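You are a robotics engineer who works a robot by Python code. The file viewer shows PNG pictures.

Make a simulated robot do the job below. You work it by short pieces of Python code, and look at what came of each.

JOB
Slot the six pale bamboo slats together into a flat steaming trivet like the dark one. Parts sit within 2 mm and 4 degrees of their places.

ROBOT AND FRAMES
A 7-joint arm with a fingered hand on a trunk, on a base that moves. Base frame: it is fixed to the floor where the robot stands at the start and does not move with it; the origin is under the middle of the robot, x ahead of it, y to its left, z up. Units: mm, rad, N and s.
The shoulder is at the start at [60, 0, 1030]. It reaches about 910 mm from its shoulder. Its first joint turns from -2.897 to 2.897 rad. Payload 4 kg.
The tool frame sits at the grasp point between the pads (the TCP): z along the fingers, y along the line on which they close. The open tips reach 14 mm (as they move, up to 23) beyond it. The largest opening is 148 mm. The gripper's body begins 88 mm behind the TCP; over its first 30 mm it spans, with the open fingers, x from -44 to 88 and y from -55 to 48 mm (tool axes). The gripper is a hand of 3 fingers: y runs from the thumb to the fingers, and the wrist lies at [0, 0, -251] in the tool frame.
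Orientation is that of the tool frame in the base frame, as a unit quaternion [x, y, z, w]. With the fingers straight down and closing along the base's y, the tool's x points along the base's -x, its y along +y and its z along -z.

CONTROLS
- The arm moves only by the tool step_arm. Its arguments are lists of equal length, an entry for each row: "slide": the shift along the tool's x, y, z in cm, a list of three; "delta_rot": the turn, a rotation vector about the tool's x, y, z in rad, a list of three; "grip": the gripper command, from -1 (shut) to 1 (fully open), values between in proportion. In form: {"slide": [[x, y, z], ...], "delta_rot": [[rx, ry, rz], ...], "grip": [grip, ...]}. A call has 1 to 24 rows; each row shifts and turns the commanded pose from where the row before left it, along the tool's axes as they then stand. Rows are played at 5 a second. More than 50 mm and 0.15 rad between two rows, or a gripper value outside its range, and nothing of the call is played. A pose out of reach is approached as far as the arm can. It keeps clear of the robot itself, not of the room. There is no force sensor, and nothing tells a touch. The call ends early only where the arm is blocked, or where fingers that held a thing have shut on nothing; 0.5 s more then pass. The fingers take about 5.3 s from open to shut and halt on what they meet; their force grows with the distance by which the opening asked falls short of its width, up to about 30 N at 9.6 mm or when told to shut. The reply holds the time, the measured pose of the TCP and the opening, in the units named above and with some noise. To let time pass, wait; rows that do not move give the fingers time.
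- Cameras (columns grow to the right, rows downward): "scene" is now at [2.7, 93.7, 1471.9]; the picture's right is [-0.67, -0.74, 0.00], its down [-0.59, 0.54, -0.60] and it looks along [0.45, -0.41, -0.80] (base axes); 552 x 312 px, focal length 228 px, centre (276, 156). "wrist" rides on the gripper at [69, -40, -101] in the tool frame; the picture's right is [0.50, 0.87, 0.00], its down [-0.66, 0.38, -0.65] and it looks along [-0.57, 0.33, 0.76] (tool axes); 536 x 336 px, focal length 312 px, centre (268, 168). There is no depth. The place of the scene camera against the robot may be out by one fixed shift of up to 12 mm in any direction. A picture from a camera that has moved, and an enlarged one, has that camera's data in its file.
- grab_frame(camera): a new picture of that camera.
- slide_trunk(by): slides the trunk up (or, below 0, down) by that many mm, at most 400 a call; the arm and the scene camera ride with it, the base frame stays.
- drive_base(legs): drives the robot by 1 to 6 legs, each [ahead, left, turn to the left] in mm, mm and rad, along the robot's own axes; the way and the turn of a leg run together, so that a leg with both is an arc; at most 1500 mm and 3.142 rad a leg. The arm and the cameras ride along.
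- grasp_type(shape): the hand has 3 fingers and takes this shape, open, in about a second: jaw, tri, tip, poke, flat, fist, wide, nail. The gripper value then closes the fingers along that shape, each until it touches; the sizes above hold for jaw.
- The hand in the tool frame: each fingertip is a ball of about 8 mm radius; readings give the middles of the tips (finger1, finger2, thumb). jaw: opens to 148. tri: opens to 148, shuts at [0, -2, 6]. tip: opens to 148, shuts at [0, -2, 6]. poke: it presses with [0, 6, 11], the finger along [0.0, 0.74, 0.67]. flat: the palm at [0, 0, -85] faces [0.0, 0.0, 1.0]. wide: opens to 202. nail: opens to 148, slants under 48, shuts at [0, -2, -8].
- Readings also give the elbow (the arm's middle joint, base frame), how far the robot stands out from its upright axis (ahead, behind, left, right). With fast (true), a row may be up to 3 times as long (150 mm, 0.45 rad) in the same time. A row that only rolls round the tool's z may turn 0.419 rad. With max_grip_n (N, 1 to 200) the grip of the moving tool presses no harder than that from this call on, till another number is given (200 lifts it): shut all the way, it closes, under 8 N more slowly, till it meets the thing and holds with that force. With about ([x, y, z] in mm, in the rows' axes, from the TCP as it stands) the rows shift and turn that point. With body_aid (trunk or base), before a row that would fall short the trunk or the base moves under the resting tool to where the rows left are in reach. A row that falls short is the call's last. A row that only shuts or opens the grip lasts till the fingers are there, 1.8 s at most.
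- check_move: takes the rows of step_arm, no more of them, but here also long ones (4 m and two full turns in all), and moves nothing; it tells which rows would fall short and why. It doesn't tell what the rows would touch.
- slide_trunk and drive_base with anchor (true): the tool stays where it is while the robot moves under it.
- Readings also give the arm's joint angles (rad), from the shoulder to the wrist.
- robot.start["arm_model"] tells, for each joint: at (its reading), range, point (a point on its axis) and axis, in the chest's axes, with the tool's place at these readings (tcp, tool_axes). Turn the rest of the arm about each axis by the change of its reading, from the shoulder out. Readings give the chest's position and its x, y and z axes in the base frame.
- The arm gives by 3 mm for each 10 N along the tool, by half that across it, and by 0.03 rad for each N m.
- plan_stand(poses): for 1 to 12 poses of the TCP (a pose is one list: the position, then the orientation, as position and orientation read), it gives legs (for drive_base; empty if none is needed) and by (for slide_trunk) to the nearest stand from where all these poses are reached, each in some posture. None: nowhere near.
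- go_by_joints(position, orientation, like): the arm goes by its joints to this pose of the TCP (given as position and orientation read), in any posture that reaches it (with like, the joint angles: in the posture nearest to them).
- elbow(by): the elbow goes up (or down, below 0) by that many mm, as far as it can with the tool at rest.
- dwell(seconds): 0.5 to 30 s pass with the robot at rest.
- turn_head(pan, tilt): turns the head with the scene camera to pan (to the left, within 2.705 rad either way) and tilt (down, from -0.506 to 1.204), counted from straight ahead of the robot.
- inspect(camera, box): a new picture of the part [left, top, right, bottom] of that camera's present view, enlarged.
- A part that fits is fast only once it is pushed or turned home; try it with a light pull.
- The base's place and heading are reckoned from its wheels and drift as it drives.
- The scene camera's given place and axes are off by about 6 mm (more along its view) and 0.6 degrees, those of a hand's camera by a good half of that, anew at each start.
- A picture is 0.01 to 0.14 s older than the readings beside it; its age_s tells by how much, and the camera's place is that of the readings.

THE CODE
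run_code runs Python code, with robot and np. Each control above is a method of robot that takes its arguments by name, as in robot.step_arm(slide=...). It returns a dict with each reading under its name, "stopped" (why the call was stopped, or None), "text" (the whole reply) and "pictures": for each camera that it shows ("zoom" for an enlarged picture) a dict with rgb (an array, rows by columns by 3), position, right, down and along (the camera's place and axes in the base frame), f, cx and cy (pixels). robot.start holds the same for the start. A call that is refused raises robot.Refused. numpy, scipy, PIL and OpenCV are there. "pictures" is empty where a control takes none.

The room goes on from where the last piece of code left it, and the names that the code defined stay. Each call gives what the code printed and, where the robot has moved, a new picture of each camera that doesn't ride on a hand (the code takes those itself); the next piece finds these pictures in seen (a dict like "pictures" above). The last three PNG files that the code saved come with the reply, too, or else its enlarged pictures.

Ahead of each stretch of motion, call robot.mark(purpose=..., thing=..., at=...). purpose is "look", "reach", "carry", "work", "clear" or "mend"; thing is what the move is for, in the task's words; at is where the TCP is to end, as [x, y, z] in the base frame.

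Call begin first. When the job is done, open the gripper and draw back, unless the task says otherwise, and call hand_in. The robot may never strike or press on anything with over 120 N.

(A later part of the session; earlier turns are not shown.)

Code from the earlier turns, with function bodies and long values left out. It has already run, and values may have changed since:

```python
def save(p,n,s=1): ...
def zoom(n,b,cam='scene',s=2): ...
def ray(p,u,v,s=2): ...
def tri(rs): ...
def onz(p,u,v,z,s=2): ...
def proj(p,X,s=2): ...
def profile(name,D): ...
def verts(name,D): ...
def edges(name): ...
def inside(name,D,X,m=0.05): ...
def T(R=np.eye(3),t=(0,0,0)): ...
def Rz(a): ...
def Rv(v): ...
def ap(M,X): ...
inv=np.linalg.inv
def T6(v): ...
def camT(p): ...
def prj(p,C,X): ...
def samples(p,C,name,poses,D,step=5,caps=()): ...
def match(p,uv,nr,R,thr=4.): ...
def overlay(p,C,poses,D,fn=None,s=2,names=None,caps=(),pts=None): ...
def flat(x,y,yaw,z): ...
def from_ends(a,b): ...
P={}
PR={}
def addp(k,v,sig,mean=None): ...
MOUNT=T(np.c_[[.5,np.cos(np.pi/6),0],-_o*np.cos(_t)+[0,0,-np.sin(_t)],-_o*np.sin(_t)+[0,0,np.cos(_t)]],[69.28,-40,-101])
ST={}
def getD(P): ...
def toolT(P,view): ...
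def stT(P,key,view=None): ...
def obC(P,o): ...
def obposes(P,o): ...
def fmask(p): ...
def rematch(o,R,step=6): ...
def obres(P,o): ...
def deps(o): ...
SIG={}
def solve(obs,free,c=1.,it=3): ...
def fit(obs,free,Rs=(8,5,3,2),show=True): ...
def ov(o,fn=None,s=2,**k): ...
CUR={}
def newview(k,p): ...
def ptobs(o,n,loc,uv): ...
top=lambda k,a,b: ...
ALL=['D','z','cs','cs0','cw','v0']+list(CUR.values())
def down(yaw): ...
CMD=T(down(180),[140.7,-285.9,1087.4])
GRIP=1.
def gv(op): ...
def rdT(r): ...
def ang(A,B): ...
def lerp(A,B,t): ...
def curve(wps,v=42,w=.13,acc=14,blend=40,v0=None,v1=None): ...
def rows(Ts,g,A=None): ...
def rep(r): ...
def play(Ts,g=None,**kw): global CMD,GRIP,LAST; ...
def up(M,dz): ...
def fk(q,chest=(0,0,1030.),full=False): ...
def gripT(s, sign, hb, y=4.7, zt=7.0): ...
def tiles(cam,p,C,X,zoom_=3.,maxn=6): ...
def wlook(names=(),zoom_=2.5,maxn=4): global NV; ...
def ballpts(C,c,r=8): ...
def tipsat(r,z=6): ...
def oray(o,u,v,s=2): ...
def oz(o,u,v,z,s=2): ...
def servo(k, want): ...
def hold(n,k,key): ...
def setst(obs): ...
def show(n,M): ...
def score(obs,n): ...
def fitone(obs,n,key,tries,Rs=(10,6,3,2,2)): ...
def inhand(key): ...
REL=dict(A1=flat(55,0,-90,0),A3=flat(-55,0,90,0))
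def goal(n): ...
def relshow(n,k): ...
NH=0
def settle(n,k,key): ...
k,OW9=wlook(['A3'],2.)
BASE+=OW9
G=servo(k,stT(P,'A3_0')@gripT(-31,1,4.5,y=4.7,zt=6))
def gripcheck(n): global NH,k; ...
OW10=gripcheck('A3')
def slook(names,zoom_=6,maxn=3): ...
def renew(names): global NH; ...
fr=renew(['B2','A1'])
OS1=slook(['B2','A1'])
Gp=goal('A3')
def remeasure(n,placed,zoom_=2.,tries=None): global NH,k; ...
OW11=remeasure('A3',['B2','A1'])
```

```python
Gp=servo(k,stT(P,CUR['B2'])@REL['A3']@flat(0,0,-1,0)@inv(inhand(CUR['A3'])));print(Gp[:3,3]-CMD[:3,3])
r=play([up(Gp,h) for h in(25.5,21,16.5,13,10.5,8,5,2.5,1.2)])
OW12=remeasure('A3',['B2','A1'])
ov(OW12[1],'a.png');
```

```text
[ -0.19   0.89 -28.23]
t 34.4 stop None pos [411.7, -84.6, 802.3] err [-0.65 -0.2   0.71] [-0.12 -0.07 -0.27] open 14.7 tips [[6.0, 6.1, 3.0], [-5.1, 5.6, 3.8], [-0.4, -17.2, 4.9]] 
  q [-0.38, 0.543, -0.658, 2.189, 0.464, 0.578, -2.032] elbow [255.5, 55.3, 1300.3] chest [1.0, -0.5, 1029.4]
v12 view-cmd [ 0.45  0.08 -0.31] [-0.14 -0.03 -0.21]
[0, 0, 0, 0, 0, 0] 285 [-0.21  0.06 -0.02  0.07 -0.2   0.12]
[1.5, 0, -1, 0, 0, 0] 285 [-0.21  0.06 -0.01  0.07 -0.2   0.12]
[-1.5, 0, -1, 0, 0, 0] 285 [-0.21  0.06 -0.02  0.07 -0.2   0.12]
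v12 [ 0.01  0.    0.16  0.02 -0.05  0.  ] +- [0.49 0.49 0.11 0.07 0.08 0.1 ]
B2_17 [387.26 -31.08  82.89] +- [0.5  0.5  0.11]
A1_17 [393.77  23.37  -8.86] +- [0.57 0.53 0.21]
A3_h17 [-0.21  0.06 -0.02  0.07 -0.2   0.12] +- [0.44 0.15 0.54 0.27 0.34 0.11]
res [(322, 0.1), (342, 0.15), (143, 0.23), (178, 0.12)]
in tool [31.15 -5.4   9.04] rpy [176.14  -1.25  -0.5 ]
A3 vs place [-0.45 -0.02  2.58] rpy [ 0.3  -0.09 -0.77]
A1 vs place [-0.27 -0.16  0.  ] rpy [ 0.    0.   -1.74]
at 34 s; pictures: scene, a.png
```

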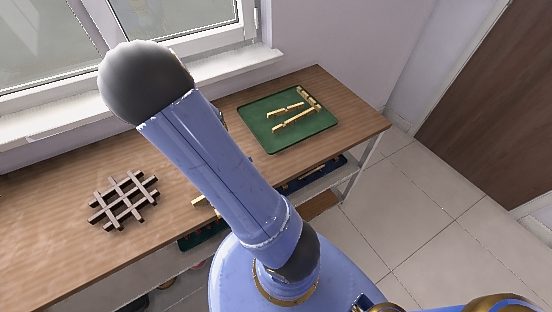

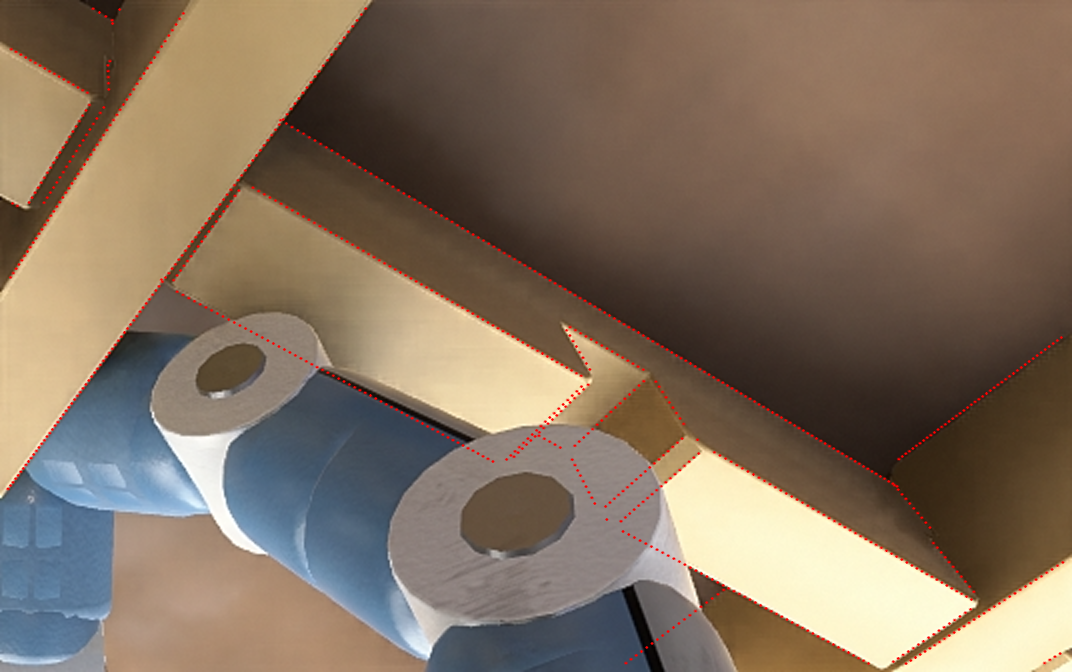

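```python
r=play([up(CMD,-1.5)])
robot.mark(purpose='clear',thing='second short bamboo slat',at=up(CMD,20)[:3,3].round().tolist())
r=play([CMD],gv(20))
OW13=remeasure('A3',['B2','A1'],tries=[[0]*6])
ov(OW13[0],'a.png');
```

```text
t 34.9 stop None pos [411.9, -84.7, 801.8] err [-0.45 -0.3   1.71] [ 0.01  0.03 -0.28] open 14.7 tips [[6.0, 6.1, 3.0], [-5.1, 5.6, 3.8], [-0.4, -17.2, 4.9]] 
  q [-0.377, 0.545, -0.656, 2.185, 0.466, 0.579, -2.033] elbow [252.5, 49.4, 1303.1] chest [0.9, -0.5, 1029.4]
t 35.6 stop None pos [414.0, -84.4, 800.0] err [ 1.65 -0.   -0.09] [ 0.01  0.03 -0.28] open 17.7 tips [[6.0, 6.1, 3.0], [-7.7, 6.8, 4.9], [-0.1, -20.3, 5.8]] 
  q [-0.375, 0.546, -0.654, 2.183, 0.466, 0.579, -2.033] elbow [254.1, 51.1, 1300.9] chest [1.0, -0.5, 1029.3]
v13 view-cmd [ 0.12 -0.71 -0.19] [-0.07  0.14 -0.15]
[0, 0, 0, 0, 0, 0] 386 [ 0.7   0.01  0.55 -0.47 -1.05 -0.72]
v13 [-0.02  0.   -0.17 -0.01 -0.05  0.01] +- [0.49 0.49 0.11 0.06 0.08 0.1 ]
B2_18 [386.19 -31.67  82.98] +- [0.5  0.5  0.11]
A1_18 [392.48  22.69  -8.72] +- [0.59 0.52 0.22]
A3_h18 [ 0.7   0.01  0.55 -0.47 -1.05 -0.72] +- [0.38 0.1  0.42 0.17 0.3  0.08]
res [(285, 0.1), (356, 0.16), (153, 0.15), (309, 0.11)]
in tool [31.87 -5.46  8.51] rpy [175.66  -0.15   0.14]
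A3 vs place [-0.44  0.08  2.17] rpy [-0.25 -1.31 -1.52]
A1 vs place [-0.4  -0.28  0.  ] rpy [ 0.   0.  -1.7]
at 36 s; pictures: scene, a.png
```

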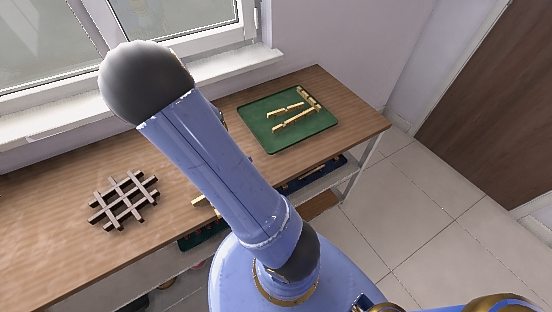

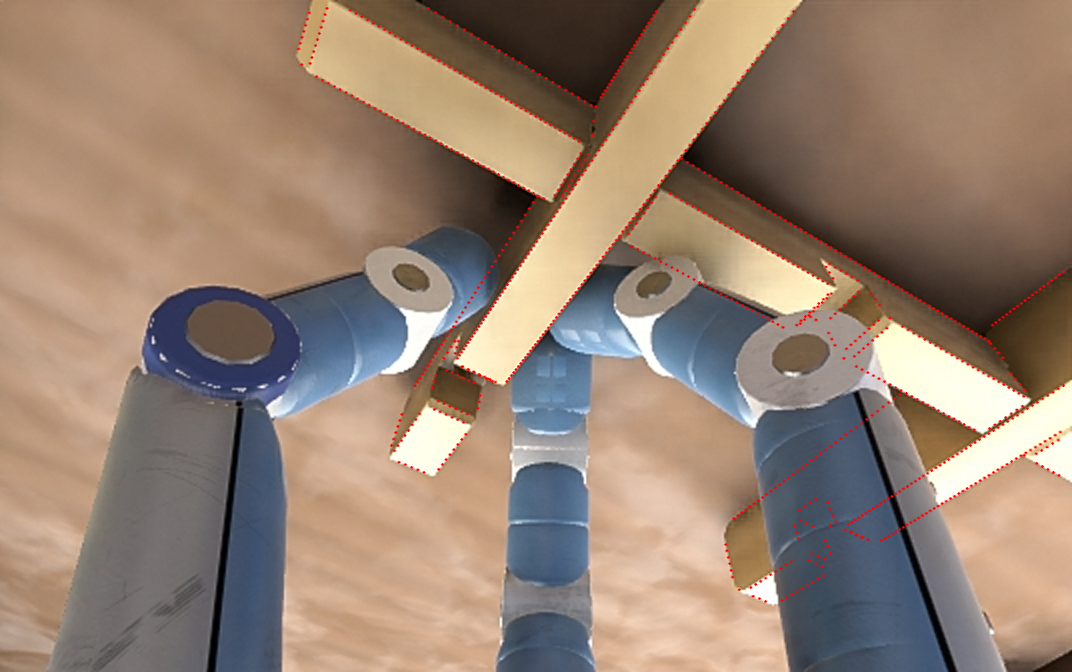

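```python
C1=CMD@T(t=(-2,1.2,0))
r=play([C1,up(C1,1),up(C1,4),up(C1,9),up(C1,17)])
OW14=remeasure('A3',['B2','A1'],tries=[[2,1.2,-19,0,1.3,0],[2,1.2,-17,0,0,0],[2,1.2,-10,0,0,0]])
ov(OW14[0],'a.png');
```

```text
t 37.1 stop None pos [412.8, -84.0, 815.6] err [-1.7  -0.5  -1.35] [-0.35 -0.16 -0.04] open 20.9 tips [[10.6, 8.1, 3.2], [-9.3, 7.8, 4.1], [0.0, -18.7, 5.3]] 
  q [-0.408, 0.51, -0.688, 2.182, 0.426, 0.613, -1.998] elbow [241.9, 54.5, 1310.6] chest [1.1, -0.5, 1029.3]
v14 view-cmd [-0.23 -1.59 -1.56] [-0.16 -0.13 -0.16]
[2, 1.2, -19, 0, 1.3, 0] 318 [  2.21   0.95 -17.37   0.21   0.85   1.22]
[2, 1.2, -17, 0, 0, 0] 318 [  2.21   0.95 -17.37   0.21   0.84   1.22]
[2, 1.2, -10, 0, 0, 0] 243 [ -3.15   0.88 -16.98   0.23  -2.93   2.02]
v14 [ 0.    0.03  0.23  0.04 -0.05  0.  ] +- [0.49 0.49 0.15 0.07 0.08 0.1 ]
B2_19 [386.12 -32.23  82.1 ] +- [0.51 0.5  0.11]
A1_19 [393.37  21.99  -8.45] +- [0.56 0.52 0.2 ]
A3_h19 [  2.21   0.95 -17.37   0.21   0.84   1.22] +- [0.43 0.14 0.62 0.23 0.46 0.11]
res [(315, 0.09), (447, 0.16), (117, 0.22), (232, 0.12)]
in tool [34.03 -5.08 25.9 ] rpy [175.88  -1.08  -1.01]
A3 vs place [-0.53  0.12 -0.21] rpy [ 0.05 -0.18  0.56]
A1 vs place [-0.28 -0.3   0.  ] rpy [ 0.    0.   -0.55]
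at 37 s; pictures: scene, a.png
```

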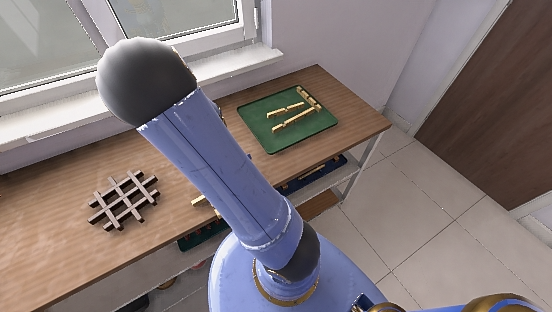

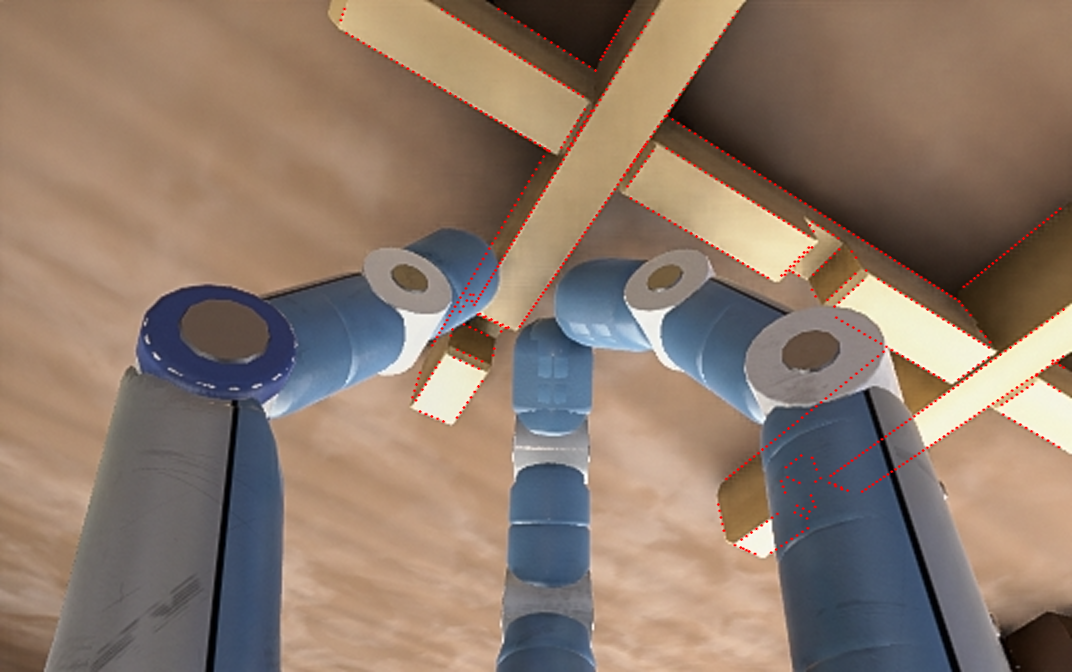

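```python
settle('A3',k,'A3_p')
Cc=MOUNT@T6(P['cw'])
for uv in((423,284),(246,334)):
    d=Cc[:3,:3]@np.array([(uv[0]/2-268)/311.9,(uv[1]/2-168)/311.9,1]);print('thumb joint',Cc[:3,3]+d*(9-Cc[0,3])/d[0])
G=stT(P,'B1_0')@gripT(23,1,5.5,y=4.7,zt=6);print(G[:3,3])
assert np.linalg.norm(G[:3,3]-[522,-426,807])<4
robot.mark(purpose='reach',thing='short bamboo slat with outer notches down',at=G[:3,3].round().tolist())
Ts=curve([CMD,up(CMD,45),up(G,58),up(G,14)],v=42,acc=11,blend=35,v0=10,v1=5)
r=play(Ts,[GRIP]+[gv(38)]*(len(Ts)-1))
def prelook(n):
    global k,BASE
    k,O=wlook([n],2.)
    for o in O:o['st']={m:c for m,c in CUR.items() if c.endswith('_0')}
    ALL.append(k)
    fit(O,[k],(10,6,3),show=False);BASE=BASE+O
    fit(BASE,ALL,(3,2),show=False)
    for a in('cw','z',k,CUR[n]):print(a,P[a],SIG[a])
    show('in tool',inv(toolT(P,k))@stT(P,CUR[n]));return O
OW15=prelook('B1')
ov(OW15[0],'a.png');
```

```text
thumb joint [  9.   -28.37 -14.85]
thumb joint [  9.   -48.82 -39.91]
[ 522.31 -426.03  806.98]
t 41.4 stop None pos [522.0, -426.9, 821.0] err [-0.31 -0.87  0.02] [-0.02 -0.16 -0.03] open 37.3 tips [[23.0, 12.8, 6.0], [-23.1, 13.1, 5.7], [-0.2, -26.3, 5.6]] 
  q [0.421, 1.218, -0.878, 0.871, 0.838, 1.33, -0.768] elbow [343.3, -159.7, 1123.9] chest [0.2, 0.1, 1027.9]
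v15 view-cmd [-1.26 -1.92 -1.01] [-0.18 -0.08 -0.08]
cw [-0.61 -3.73 -2.05  0.22 -0.19 -0.2 ] [0.26 0.78 0.9  0.07 0.08 0.09]
z [779.26   4.77] [1.25 0.46]
v15 [ 0.6   0.81  0.31 -0.03  0.03 -0.02] [0.37 0.31 0.28 0.08 0.08 0.07]
B1_0 [ 510.08 -446.6    72.73] [0.35 0.33 0.12]
in tool [-21.61  -5.82  23.78] rpy [-179.84    0.12    0.01]
at 41 s; pictures: scene, a.png
```

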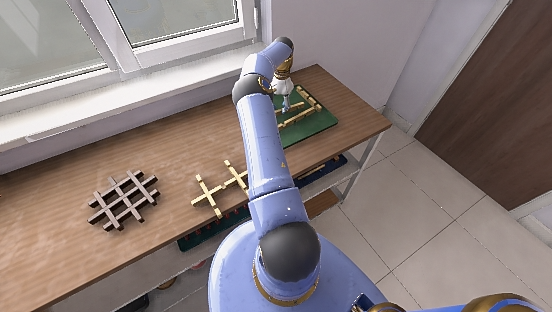

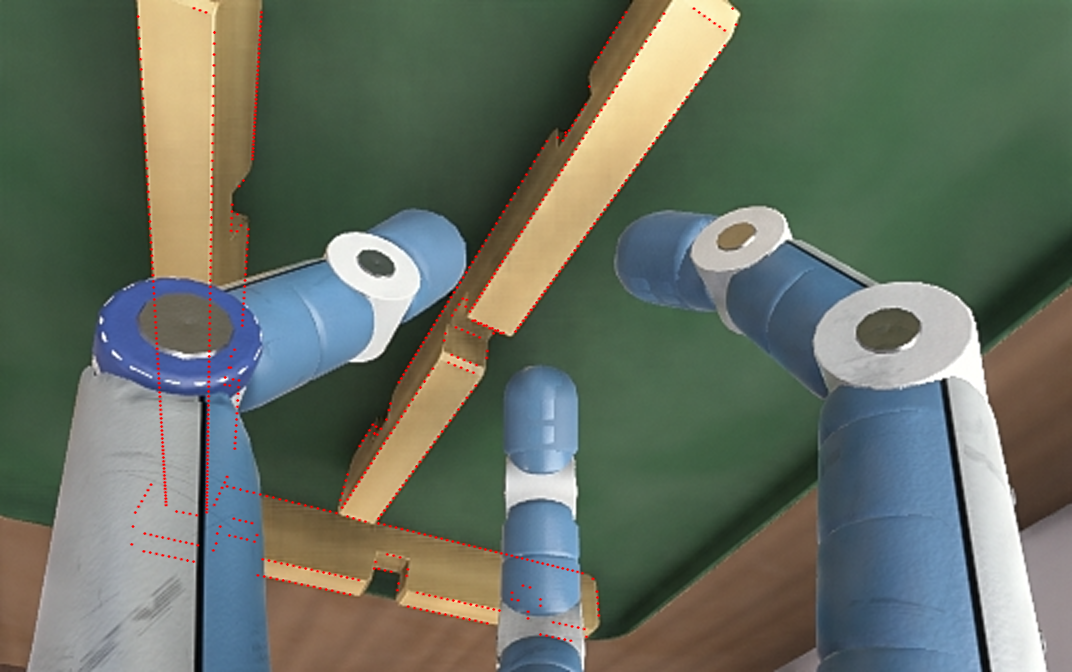

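```python
G=servo(k,stT(P,'B1_0')@gripT(24,1,5.5,y=5.2,zt=6));print(G[:3,3]-CMD[:3,3])
assert np.linalg.norm(G[:3,3]-CMD[:3,3])<15
r=play(curve([CMD,G],v=7,acc=7))
r=play([CMD]*2,-1,max_grip_n=15)
OW16=gripcheck('B1')
ov(OW16[0],'a.png');
```

```text
[  0.17   2.4  -12.25]
t 42.4 stop None pos [521.6, -424.4, 807.9] err [-0.88 -0.76 -0.83] [-0.12  0.21 -0.19] open 37.3 tips [[23.0, 12.8, 6.0], [-23.1, 13.1, 5.7], [-0.2, -26.3, 5.6]] 
  q [0.419, 1.234, -0.869, 0.874, 0.838, 1.316, -0.768] elbow [344.6, -157.0, 1117.5] chest [0.3, -0.0, 1027.9]
t 44.5 stop None pos [521.6, -424.5, 807.8] err [-0.88 -0.86 -0.93] [-0.12  0.21 -0.19] open 12.9 tips [[4.0, 6.7, 3.9], [-7.3, 7.3, 2.8], [-0.2, -16.8, 6.7]] 
  q [0.419, 1.234, -0.869, 0.874, 0.838, 1.314, -0.768] elbow [344.6, -157.0, 1117.5] chest [0.3, -0.0, 1027.9]
v16 view-cmd [-0.88 -2.74 -1.42] [-0.01  0.14 -0.12]
[0, 0, 0, 0, 0, 0] 346 [-0.11 -0.04  1.98 -3.69 -0.39 -1.35]
[2, 1, 0, 0, 0, 0] 328 [ 2.3   0.04  2.4  -3.65  0.26 -1.55]
[-2, -1, 0, 0, 0, 0] 464 [-1.5  -0.16  1.55 -3.66 -0.67 -1.26]
v16 [ 0.81  0.11  0.19 -0.02  0.   -0.01] +- [0.24 0.13 0.27 0.09 0.08 0.08]
B1_h20 [-1.5  -0.16  1.55 -3.66 -0.67 -1.26] +- [0.07 0.05 0.13 0.17 0.13 0.05]
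res [(285, 0.14), (203, 0.13), (174, 0.11)]
in tool [-24.25  -4.76   9.84] rpy [176.06   0.64   1.17]
moved [-0.68 -0.28  1.36] rpy [-3.67 -0.71 -1.23]
at 45 s; pictures: scene, a.png
```

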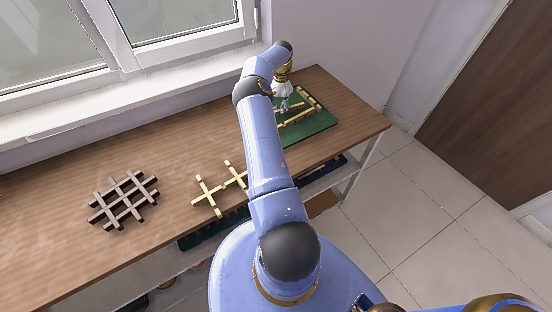

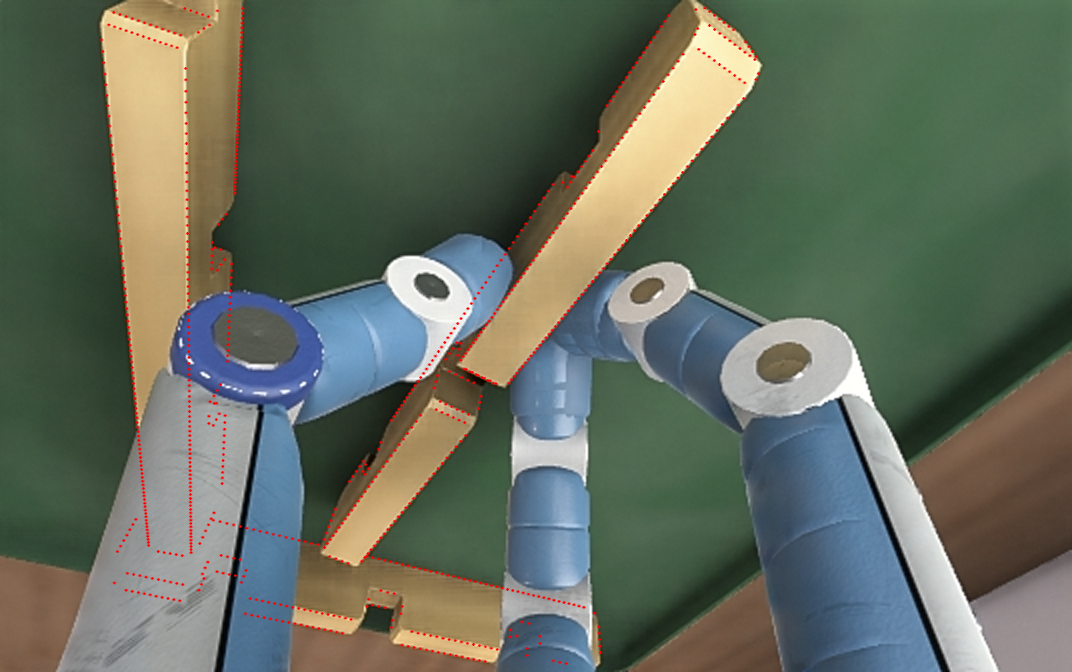

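```python
REL['B1']=flat(0,-55,0,0)
Gp=goal('B1');print(Gp[:3,3])
assert np.linalg.norm(Gp[:3,3]-[448,-16,801])<4
robot.mark(purpose='carry',thing='short bamboo slat with outer notches down',at=Gp[:3,3].round().tolist())
r=play(curve([CMD,up(CMD,62),up(Gp,66),up(Gp,31)],v=38,acc=10,blend=28,v0=6,v1=5))
OW17=remeasure('B1',['B2','A1','A3'])
ov(OW17[1],'a.png');ov(OW17[0],'b.png');
```

```text
[448.82 -16.24 800.39]
t 48.3 stop None pos [449.3, -16.0, 830.2] err [ 0.48  0.24 -1.19] [ 0.07 -0.01 -0.19] open 12.9 tips [[3.9, 5.8, 4.0], [-7.3, 7.3, 2.8], [-0.2, -16.8, 6.7]] 
  q [-0.768, 0.731, -1.031, 2.033, 0.78, 0.927, -0.586] elbow [253.6, 143.1, 1271.5] chest [-0.8, -0.5, 1030.1]
v17 view-cmd [-0.41 -1.02 -1.95] [-0.06  0.   -0.25]
[0, 0, 0, 0, 0, 0] 505 [ 0.07  0.08 -0.21 -0.17 -0.32  0.53]
[1.5, 0, -1, 0, 0, 0] 502 [ 0.14  0.09 -0.15 -0.18 -0.32  0.53]
[-1.5, 0, -1, 0, 0, 0] 505 [ 0.07  0.08 -0.21 -0.17 -0.32  0.53]
v17 [-0.02  0.01 -0.49  0.01  0.02 -0.  ] +- [0.49 0.49 0.17 0.08 0.08 0.1 ]
B2_21 [384.78 -31.84  82.04] +- [0.5  0.52 0.13]
A1_21 [392.3   22.64  -8.66] +- [0.51 0.51 0.14]
A3_21 [377.21 -86.22 172.62] +- [0.52 0.54 0.16]
B1_h21 [ 0.07  0.08 -0.21 -0.17 -0.32  0.53] +- [0.07 0.04 0.11 0.17 0.13 0.04]
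res [(376, 0.14), (386, 0.27), (488, 0.13), (205, 0.16)]
in tool [-24.18  -4.82  10.05] rpy [175.89   0.91   0.62]
B1 vs place [-1.13 -0.98 29.35] rpy [-0.16 -0.28  0.34]
A1 vs place [-0.09 -0.01  0.  ] rpy [ 0.   0.  -0.7]
A3 vs place [-0.03 -0.09  0.  ] rpy [0.   0.   0.58]
at 48 s; pictures: scene, a.png, b.png
```

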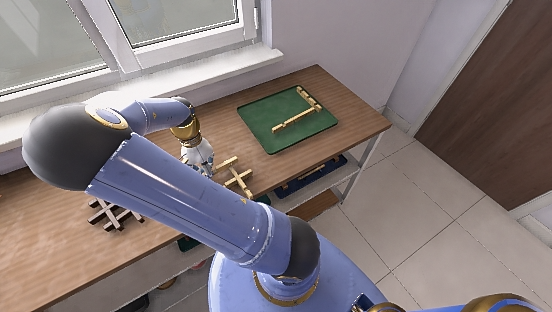

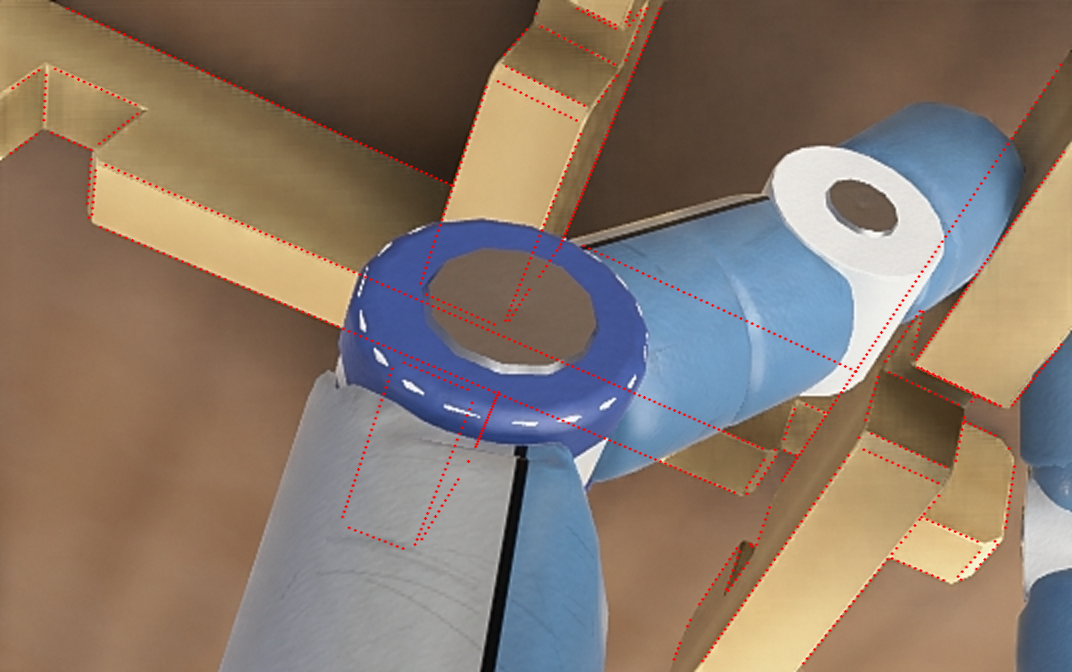

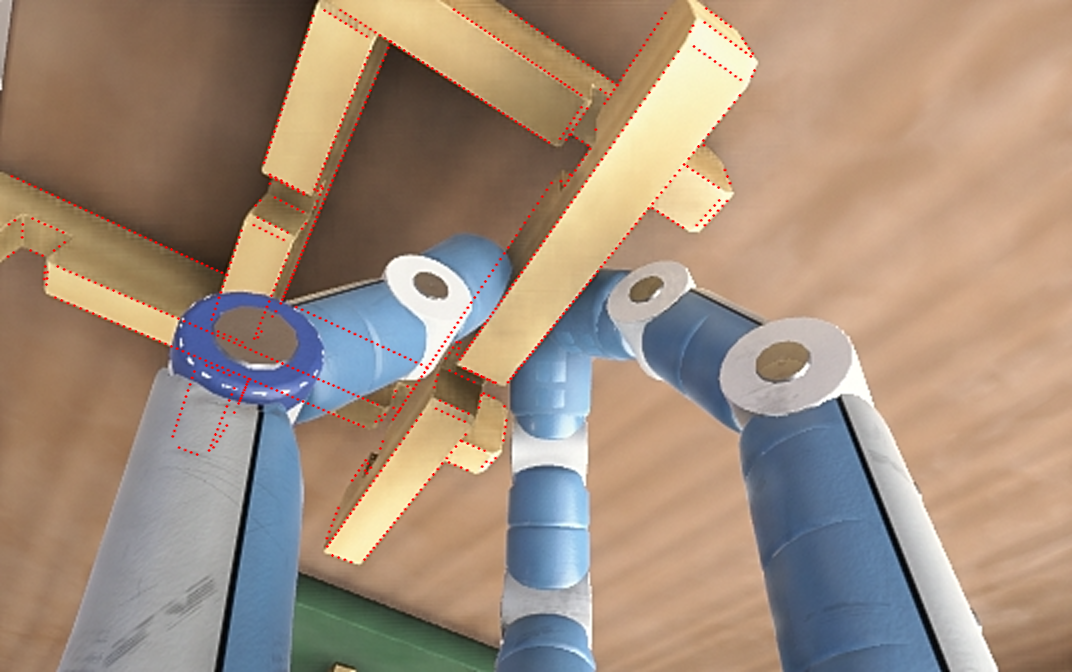

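```python
Gp=servo(k,goal('B1'));print(Gp[:3,3]-CMD[:3,3])
r=play([up(Gp,h) for h in(26.5,22,17,13.5,11,9,6.5,4,1.5,.5)])
OW18=remeasure('B1',['B2','A1','A3'],tries=[[0]*6])
ov(OW18[0],'a.png');print(P['B2_0'])
```

```text
[ -0.64   1.25 -29.48]
t 50.6 stop None pos [448.3, -15.1, 803.6] err [ 0.12 -0.11  1.19] [ 0.08 -0.11 -0.  ] open 13.0 tips [[3.9, 5.8, 4.0], [-7.3, 7.3, 2.8], [-0.2, -16.8, 6.7]] 
  q [-0.726, 0.775, -0.965, 2.042, 0.833, 0.871, -0.616] elbow [266.7, 144.1, 1256.3] chest [-1.0, -0.5, 1030.1]
v18 view-cmd [ 0.09 -3.03  0.19] [ 0.07 -0.21 -0.03]
[0, 0, 0, 0, 0, 0] 527 [ 0.04  0.11  0.04  0.35  0.1  -0.05]
v18 [ 0.06 -0.02 -0.08 -0.01  0.09 -0.  ] +- [0.49 0.49 0.18 0.08 0.08 0.1 ]
B2_22 [385.   -33.73  82.11] +- [0.5  0.54 0.14]
A1_22 [392.65  20.86  -7.81] +- [0.5  0.51 0.12]
A3_22 [377.72 -88.36 172.25] +- [0.52 0.61 0.17]
B1_h22 [ 0.04  0.1   0.04  0.34  0.1  -0.05] +- [0.07 0.04 0.11 0.16 0.13 0.04]
res [(396, 0.17), (345, 0.17), (488, 0.16), (298, 0.17)]
in tool [-24.14  -4.93  10.02] rpy [176.23   0.82   0.67]
B1 vs place [-0.02 -0.25  2.15] rpy [ 0.13 -0.13  0.1 ]
A1 vs place [0.08 0.12 0.  ] rpy [0.   0.   0.09]
A3 vs place [-0.29  0.11  0.  ] rpy [0.   0.   0.15]
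[392.71 -34.7   76.83]
at 51 s; pictures: scene, a.png
```

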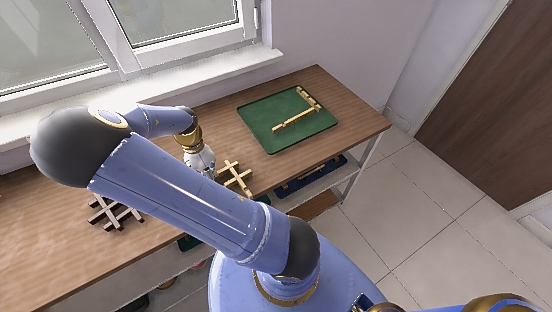

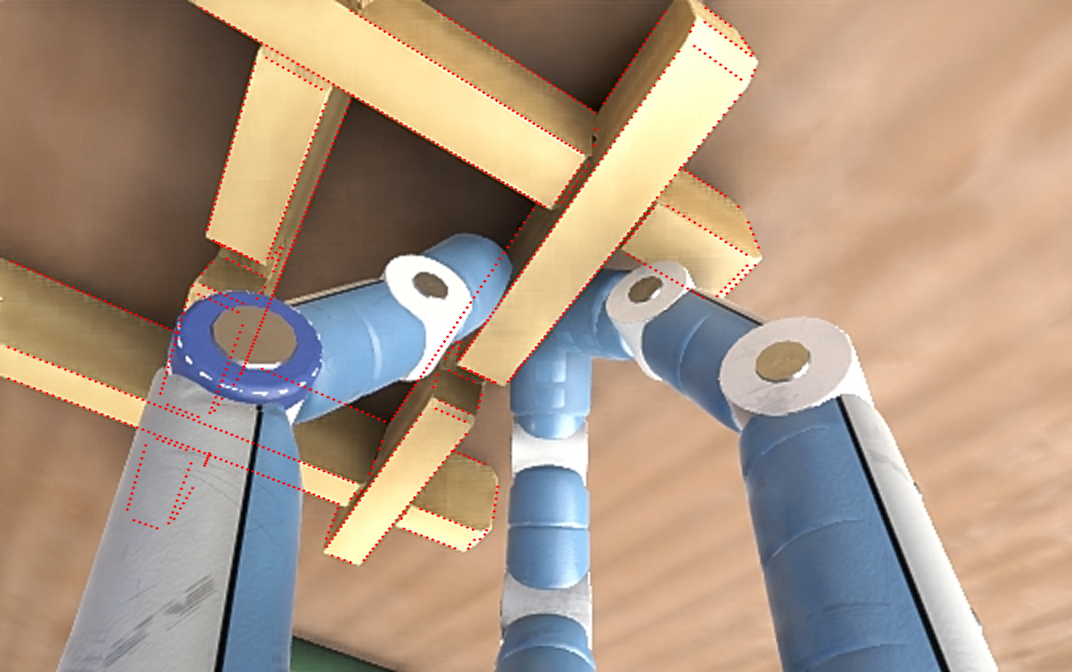

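```python
now=flat(385.3,-32.2,82.1,0);tgt=flat(393.0,-34.7,76.8,0)
N=tgt@flat(-1.5,0,0,0)@inv(now)@CMD;N=up(N,-.8);print(N[:3,3]-CMD[:3,3])
robot.mark(purpose='mend',thing='bamboo frame, slid back from the counter edge',at=N[:3,3].round().tolist())
r=play([lerp(CMD,N,t) for t in(.12,.35,.62,.86,1)])
for n in('B2','A1','A3'):
    M=tgt@inv(flat(*P['B2_22'],0))@stT(P,CUR[n]);key=n+'_m';addp(key,[M[0,3],M[1,3],np.degrees(np.arctan2(M[1,0],M[0,0]))],[5,5,3]);ST[key]=('flat',0);CUR[n]=key
OW19=remeasure('B1',['B2','A1','A3'],tries=[[0]*6])
ov(OW19[0],'a.png');
```

```text
[ 8.68 -9.84 -0.8 ]
t 51.9 stop None pos [457.7, -24.3, 801.7] err [0.84 0.53 0.09] [ 0.11 -0.22 -0.17] open 12.9 tips [[6.0, 6.0, 3.6], [-6.1, 7.0, 2.4], [-0.2, -16.8, 6.7]] 
  q [-0.705, 0.812, -0.988, 2.009, 0.864, 0.909, -0.56] elbow [276.0, 144.5, 1244.8] chest [-0.4, 0.3, 1029.6]
v19 view-cmd [-0.04 -2.25 -2.1 ] [ 0.11 -0.19 -0.23]
[0, 0, 0, 0, 0, 0] 381 [ 0.3  -1.06 -0.15 -0.11 -0.54  3.02]
v19 [ 0.08 -0.07 -0.61 -0.02 -0.    0.02] +- [0.49 0.49 0.32 0.09 0.09 0.1 ]
B2_23 [394.05 -35.77  79.67] +- [0.52 0.75 0.17]
A1_23 [404.8   15.58 -10.55] +- [0.51 0.6  0.29]
A3_23 [381.86 -92.9  171.66] +- [0.55 0.75 0.24]
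B1_h23 [ 0.3  -1.06 -0.15 -0.12 -0.54  3.02] +- [0.09 0.05 0.14 0.18 0.22 0.06]
res [(281, 0.15), (282, 0.19), (272, 0.14)]
in tool [-23.85  -3.85  10.1 ] rpy [176.06   1.16  -2.38]
B1 vs place [-3.88  0.3  -0.54] rpy [ 0.02 -0.63  0.06]
A1 vs place [ 1.37 -2.55  0.  ] rpy [ 0.    0.   -0.21]
A3 vs place [1.74 3.39 0.  ] rpy [0. 0. 2.]
at 52 s; pictures: scene, a.png
```

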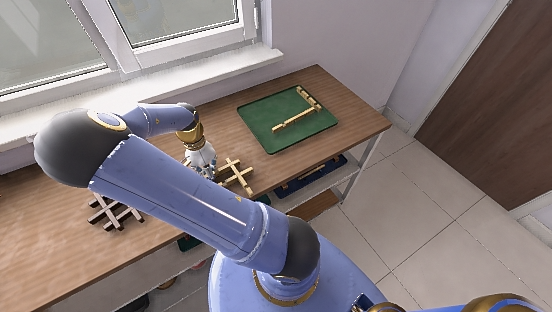

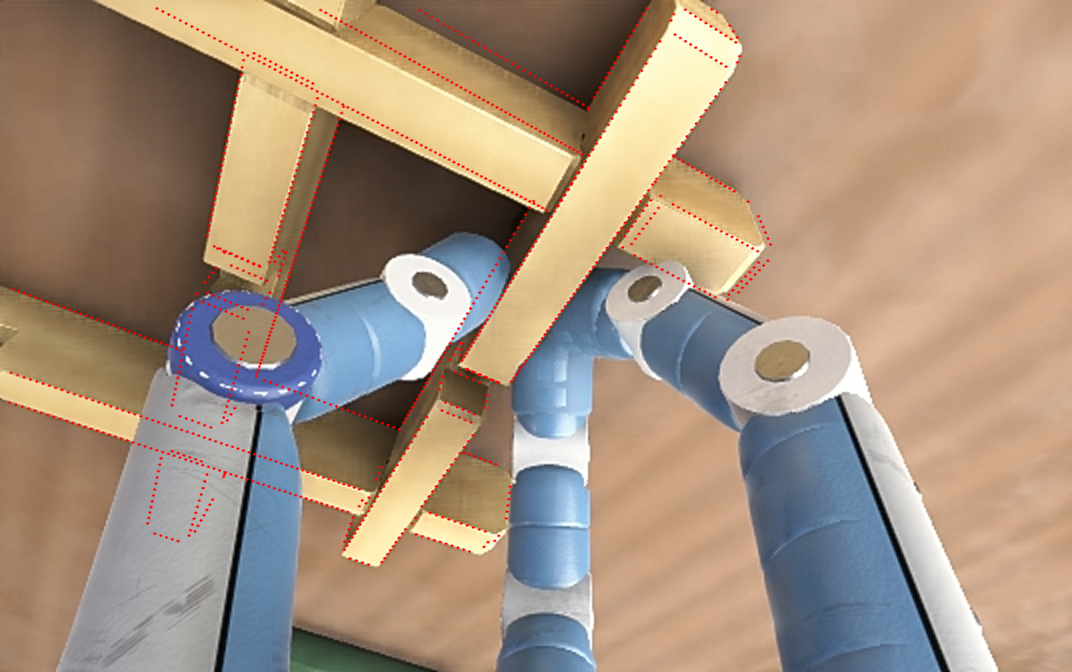

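```python
def xyz3(M):return np.array([M[0,3],M[1,3],np.degrees(np.arctan2(M[1,0],M[0,0]))])
def refit(O,ref,placed,shears=(0,-1.8,1.8),extra=()):
    Mref=flat(*xyz3(stT(P,CUR[ref],k)),0);best=None;fr=[CUR[n] for n in placed];pk=P[k].copy()
    for sh in shears:
        def rel(n):
            if n[0]=='A':return REL[n]@flat(0,0,sh,0)
            if n=='B2':return np.eye(4)
            return T(t=(-REL[n][1,3]*np.radians(sh),0,0))@REL[n]
        B=Mref@inv(rel(ref))
        for n in placed:addp(CUR[n],xyz3(B@rel(n)),[2,2,2])
        fit(O,fr,(6,3,2,2),show=False);s=sum(score(O,n) for n in placed);print(sh,s)
        if best is None or s>best[0]:best=(s,{a:(P[a].copy(),PR[a]) for a in fr})
    for a in fr:P[a],PR[a]=best[1][a]
    fit(O,list(dict.fromkeys([k,CUR[ref]]+fr)),(3,2,2))
    for m in dict.fromkeys([ref]+list(placed)):
        if m!='B2':relshow(m,k)
refit(OW19,'B1',['B2','A1','A3'])
ov(OW19[0],'a.png');
```

```text
0 645
-1.8 601
1.8 622
v19 [ 0.15 -0.09 -1.2  -0.05  0.03  0.02] +- [0.46 0.46 0.19 0.08 0.08 0.1 ]
B1_h23 [ 0.3  -1.06 -0.15 -0.12 -0.54  3.02] +- [0.09 0.05 0.14 0.18 0.22 0.06]
B2_23 [393.09 -40.72  79.76] +- [0.47 0.49 0.14]
A1_23 [402.56  13.11  -8.41] +- [0.47 0.47 0.12]
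A3_23 [383.02 -93.79 171.64] +- [0.49 0.58 0.22]
res [(399, 0.13), (335, 0.18), (502, 0.13)]
B1 vs place [1.16 0.22 0.04] rpy [-0.01 -0.66 -0.05]
A1 vs place [-0.25 -0.34  0.  ] rpy [0.   0.   1.83]
A3 vs place [ 0.48 -0.99  0.  ] rpy [0.   0.   1.87]
at 52 s; pictures: a.png
```

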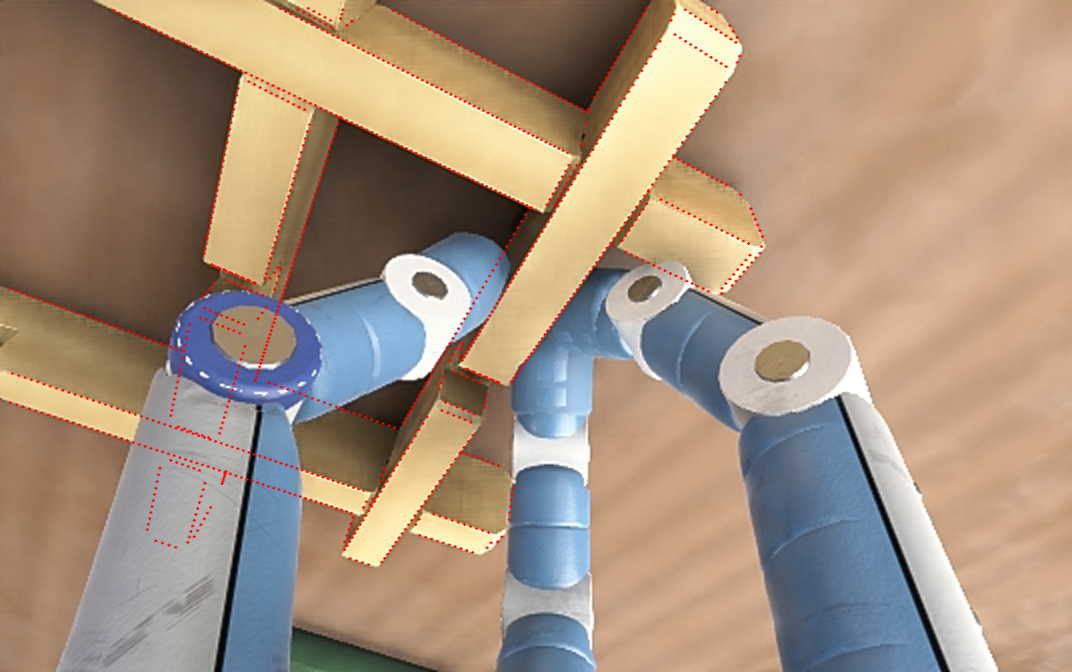

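```python
u=stT(P,CUR['B2'])[:3,0]
N=T(t=-1.9*u+[0,0,1.2])@CMD
robot.mark(purpose='work',thing='bamboo frame, squared up',at=N[:3,3].round().tolist())
r=play([lerp(CMD,N,t) for t in(.5,1)])
OW20=remeasure('B1',['B2','A1','A3'],tries=[[0]*6])
refit(OW20,'B1',['B2','A1','A3'])
ov(OW20[0],'a.png');
```

```text
t 52.5 stop None pos [456.9, -25.7, 801.3] err [ 0.38  1.   -1.51] [ 0.11 -0.22 -0.17] open 12.9 tips [[6.0, 6.0, 3.6], [-7.3, 6.2, 3.9], [-0.2, -16.8, 6.7]] 
  q [-0.698, 0.81, -0.988, 2.009, 0.864, 0.909, -0.565] elbow [277.4, 141.7, 1248.5] chest [-0.2, 0.2, 1029.6]
v20 view-cmd [ 0.36 -1.35 -2.02] [ 0.14 -0.21 -0.29]
[0, 0, 0, 0, 0, 0] 382 [ 0.06 -0.04  0.04 -0.12  0.24 -0.33]
v20 [ 0.02 -0.05 -0.6   0.03  0.11 -0.01] +- [0.49 0.49 0.16 0.08 0.08 0.1 ]
B2_24 [393.05 -41.64  79.46] +- [0.5  0.52 0.14]
A1_24 [403.19  12.54  -9.11] +- [0.5  0.51 0.12]
A3_24 [382.92 -95.17 170.82] +- [0.52 0.57 0.18]
B1_h24 [ 0.06 -0.04  0.04 -0.12  0.24 -0.33] +- [0.09 0.05 0.14 0.18 0.15 0.05]
res [(410, 0.16), (376, 0.22), (503, 0.17)]
in tool [-23.79  -3.82  10.05] rpy [175.94   0.94  -2.04]
B1 vs place [1.37 0.11 0.72] rpy [-0.07 -0.54 -0.11]
A1 vs place [0.06 0.12 0.  ] rpy [0.   0.   1.43]
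A3 vs place [ 0.17 -0.52  0.  ] rpy [0.   0.   1.36]
0 718
-1.8 681
1.8 758
v20 [-0.07 -0.05 -0.62  0.03  0.1  -0.01] +- [0.46 0.46 0.16 0.08 0.08 0.1 ]
B1_h24 [ 0.06 -0.04  0.04 -0.12  0.24 -0.33] +- [0.09 0.05 0.14 0.18 0.15 0.05]
B2_24 [393.02 -41.75  79.46] +- [0.46 0.48 0.14]
A1_24 [403.17  12.43  -9.1 ] +- [0.47 0.47 0.12]
A3_24 [382.89 -95.29 170.83] +- [0.49 0.53 0.18]
res [(410, 0.16), (376, 0.22), (503, 0.18)]
B1 vs place [1.38 0.11 0.73] rpy [-0.07 -0.53 -0.11]
A1 vs place [0.07 0.12 0.  ] rpy [0.   0.   1.44]
A3 vs place [ 0.17 -0.5   0.  ] rpy [0.   0.   1.37]
at 53 s; pictures: scene, a.png
```

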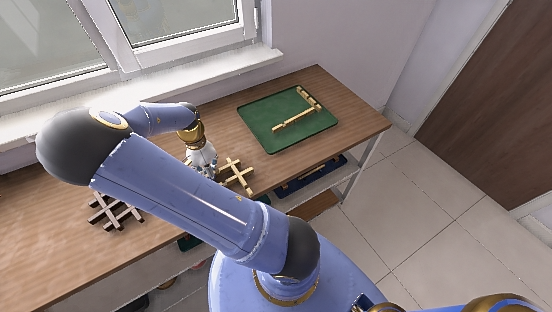

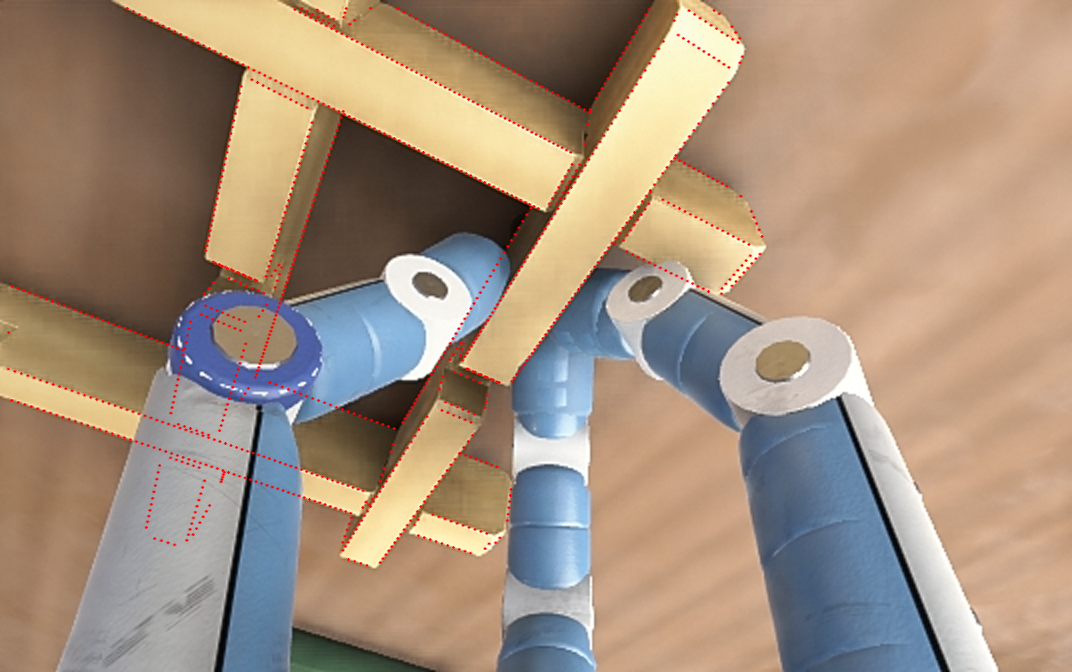

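```python
N=T(t=-1.2*u)@CMD;N[:3,:3]=Rz(np.radians(2.4))@N[:3,:3]
r=play([lerp(CMD,N,t) for t in(.5,1)])
OW21=remeasure('B1',['B2','A1','A3'],tries=[[0]*6,[0,.6,0,0,0,-1.5]])
refit(OW21,'B1',['B2','A1','A3'],(0,1,-1))
ov(OW21[0],'a.png');
```

```text
t 53.2 stop None pos [455.9, -28.3, 802.2] err [-0.41 -0.42 -0.61] [-0.09  0.13 -0.11] open 13.1 tips [[4.1, 7.0, 4.3], [-7.3, 6.2, 3.9], [-0.2, -16.8, 6.7]] 
  q [-0.696, 0.806, -0.981, 2.007, 0.848, 0.904, -0.595] elbow [276.8, 140.7, 1246.5] chest [-0.2, 0.3, 1029.7]
v21 view-cmd [ 0.2  -1.26 -1.54] [-0.07  0.08 -0.23]
[0, 0, 0, 0, 0, 0] 387 [-0.04  0.42 -0.11 -0.06 -0.09 -1.35]
[0, 0.6, 0, 0, 0, -1.5] 387 [-0.04  0.42 -0.11 -0.06 -0.09 -1.35]
v21 [ 0.06 -0.04 -0.38 -0.01  0.13 -0.  ] +- [0.49 0.49 0.17 0.08 0.08 0.1 ]
B2_25 [392.93 -43.82  80.36] +- [0.5  0.52 0.14]
A1_25 [402.14  10.57  -8.33] +- [0.5  0.51 0.13]
A3_25 [383.79 -97.62 171.52] +- [0.52 0.58 0.18]
B1_h25 [-0.04  0.42 -0.11 -0.06 -0.09 -1.35] +- [0.08 0.05 0.13 0.18 0.15 0.05]
res [(401, 0.16), (365, 0.2), (501, 0.17)]
in tool [-23.84  -4.23  10.19] rpy [175.91   1.12  -0.7 ]
B1 vs place [ 1.24 -0.04  0.99] rpy [ 0.08 -0.39  0.09]
A1 vs place [-0.03  0.16  0.  ] rpy [0.   0.   1.31]
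A3 vs place [ 0.01 -0.42  0.  ] rpy [0.   0.   1.16]
0 671
1 707
-1 662
v21 [ 0.01 -0.02 -0.39 -0.01  0.13 -0.01] +- [0.46 0.46 0.16 0.08 0.08 0.1 ]
B1_h25 [-0.04  0.42 -0.11 -0.06 -0.09 -1.35] +- [0.08 0.05 0.13 0.18 0.15 0.05]
B2_25 [392.94 -43.88  80.37] +- [0.47 0.48 0.14]
A1_25 [402.14  10.51  -8.32] +- [0.47 0.47 0.13]
A3_25 [383.8  -97.7  171.53] +- [0.49 0.54 0.18]
res [(401, 0.16), (365, 0.2), (501, 0.17)]
B1 vs place [ 1.25 -0.04  1.  ] rpy [ 0.09 -0.39  0.09]
A1 vs place [-0.02  0.16  0.  ] rpy [0.   0.   1.31]
A3 vs place [ 0.   -0.41  0.  ] rpy [0.   0.   1.16]
at 53 s; pictures: scene, a.png
```

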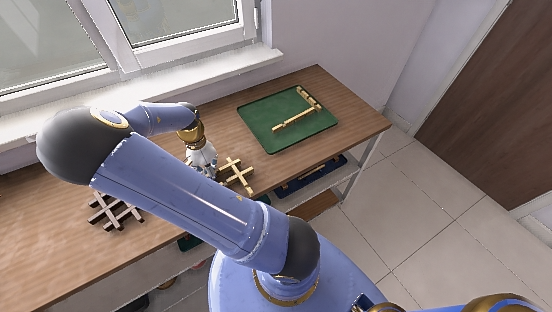

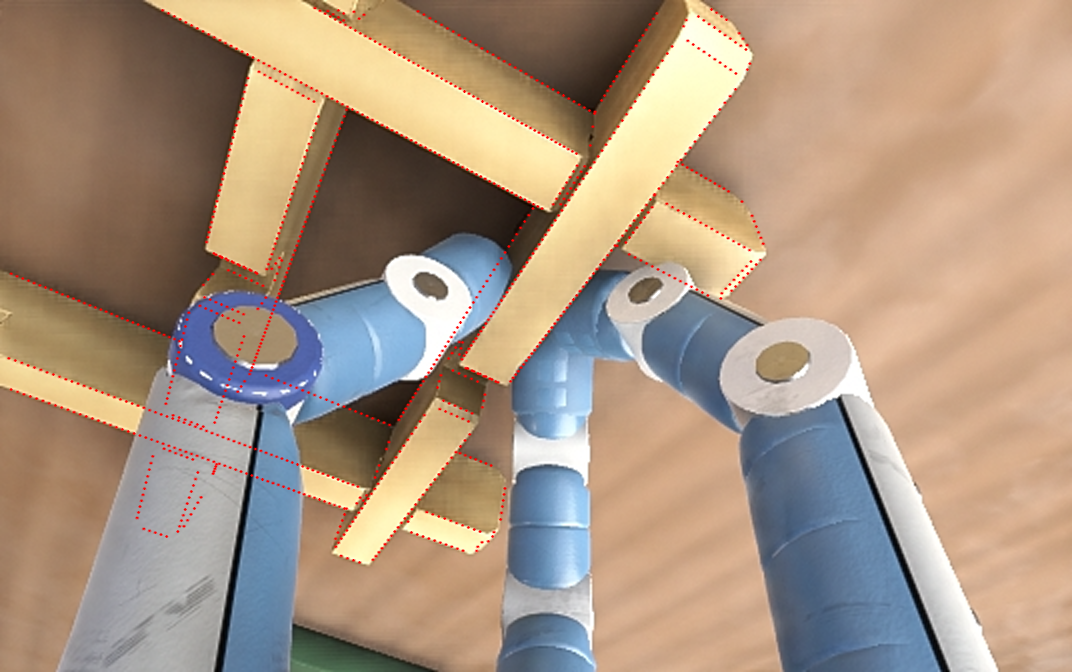

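```python
robot.mark(purpose='clear',thing='short bamboo slat with outer notches down',at=up(CMD,17)[:3,3].round().tolist())
C1=CMD@T(t=(-.5,.8,0))
r=play([CMD,CMD,up(C1,.5),up(C1,3),up(C1,8),up(C1,17)],gv(20))
OW22=remeasure('B1',['B2','A1','A3'],tries=[[.5,.8,-17,0,.4,0],[.5,.8,-15,0,0,0]])
ov(OW22[0],'a.png');
```

```text
t 55.5 stop None pos [457.1, -28.2, 819.0] err [ 0.09  0.32 -0.76] [-0.09  0.13 -0.03] open 19.3 tips [[11.4, 8.7, 4.9], [-11.0, 8.0, 3.6], [-0.1, -17.7, 7.0]] 
  q [-0.716, 0.777, -1.012, 2.0, 0.808, 0.934, -0.571] elbow [267.8, 138.3, 1255.7] chest [-0.2, 0.2, 1029.6]
v22 view-cmd [ 0.22 -2.15 -1.65] [-0.11  0.11 -0.1 ]
[0.5, 0.8, -17, 0, 0.4, 0] 442 [  2.82   0.39 -17.5    0.04   0.24   0.02]
[0.5, 0.8, -15, 0, 0, 0] 368 [ -0.15   0.28 -17.94   0.01  -0.78   0.25]
v22 [-0.02 -0.02 -0.08  0.    0.05 -0.  ] +- [0.49 0.49 0.16 0.08 0.08 0.1 ]
B2_26 [393.61 -43.18  80.62] +- [0.5  0.52 0.13]
A1_26 [402.73  11.31  -7.81] +- [0.51 0.51 0.12]
A3_26 [384.73 -97.27 172.38] +- [0.52 0.55 0.16]
B1_h26 [  2.82   0.39 -17.5    0.04   0.24   0.02] +- [0.22 0.07 0.27 0.2  0.17 0.05]
res [(374, 0.17), (423, 0.21), (541, 0.14), (191, 0.14)]
in tool [-20.67  -3.41  27.61] rpy [175.95   0.89  -0.7 ]
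B1 vs place [ 1.66 -0.04  0.1 ] rpy [ 0.17 -0.04 -0.01]
A1 vs place [0.12 0.25 0.  ] rpy [0.   0.   1.57]
A3 vs place [-0.05 -0.19  0.  ] rpy [0.   0.   1.76]
at 56 s; pictures: scene, a.png
```

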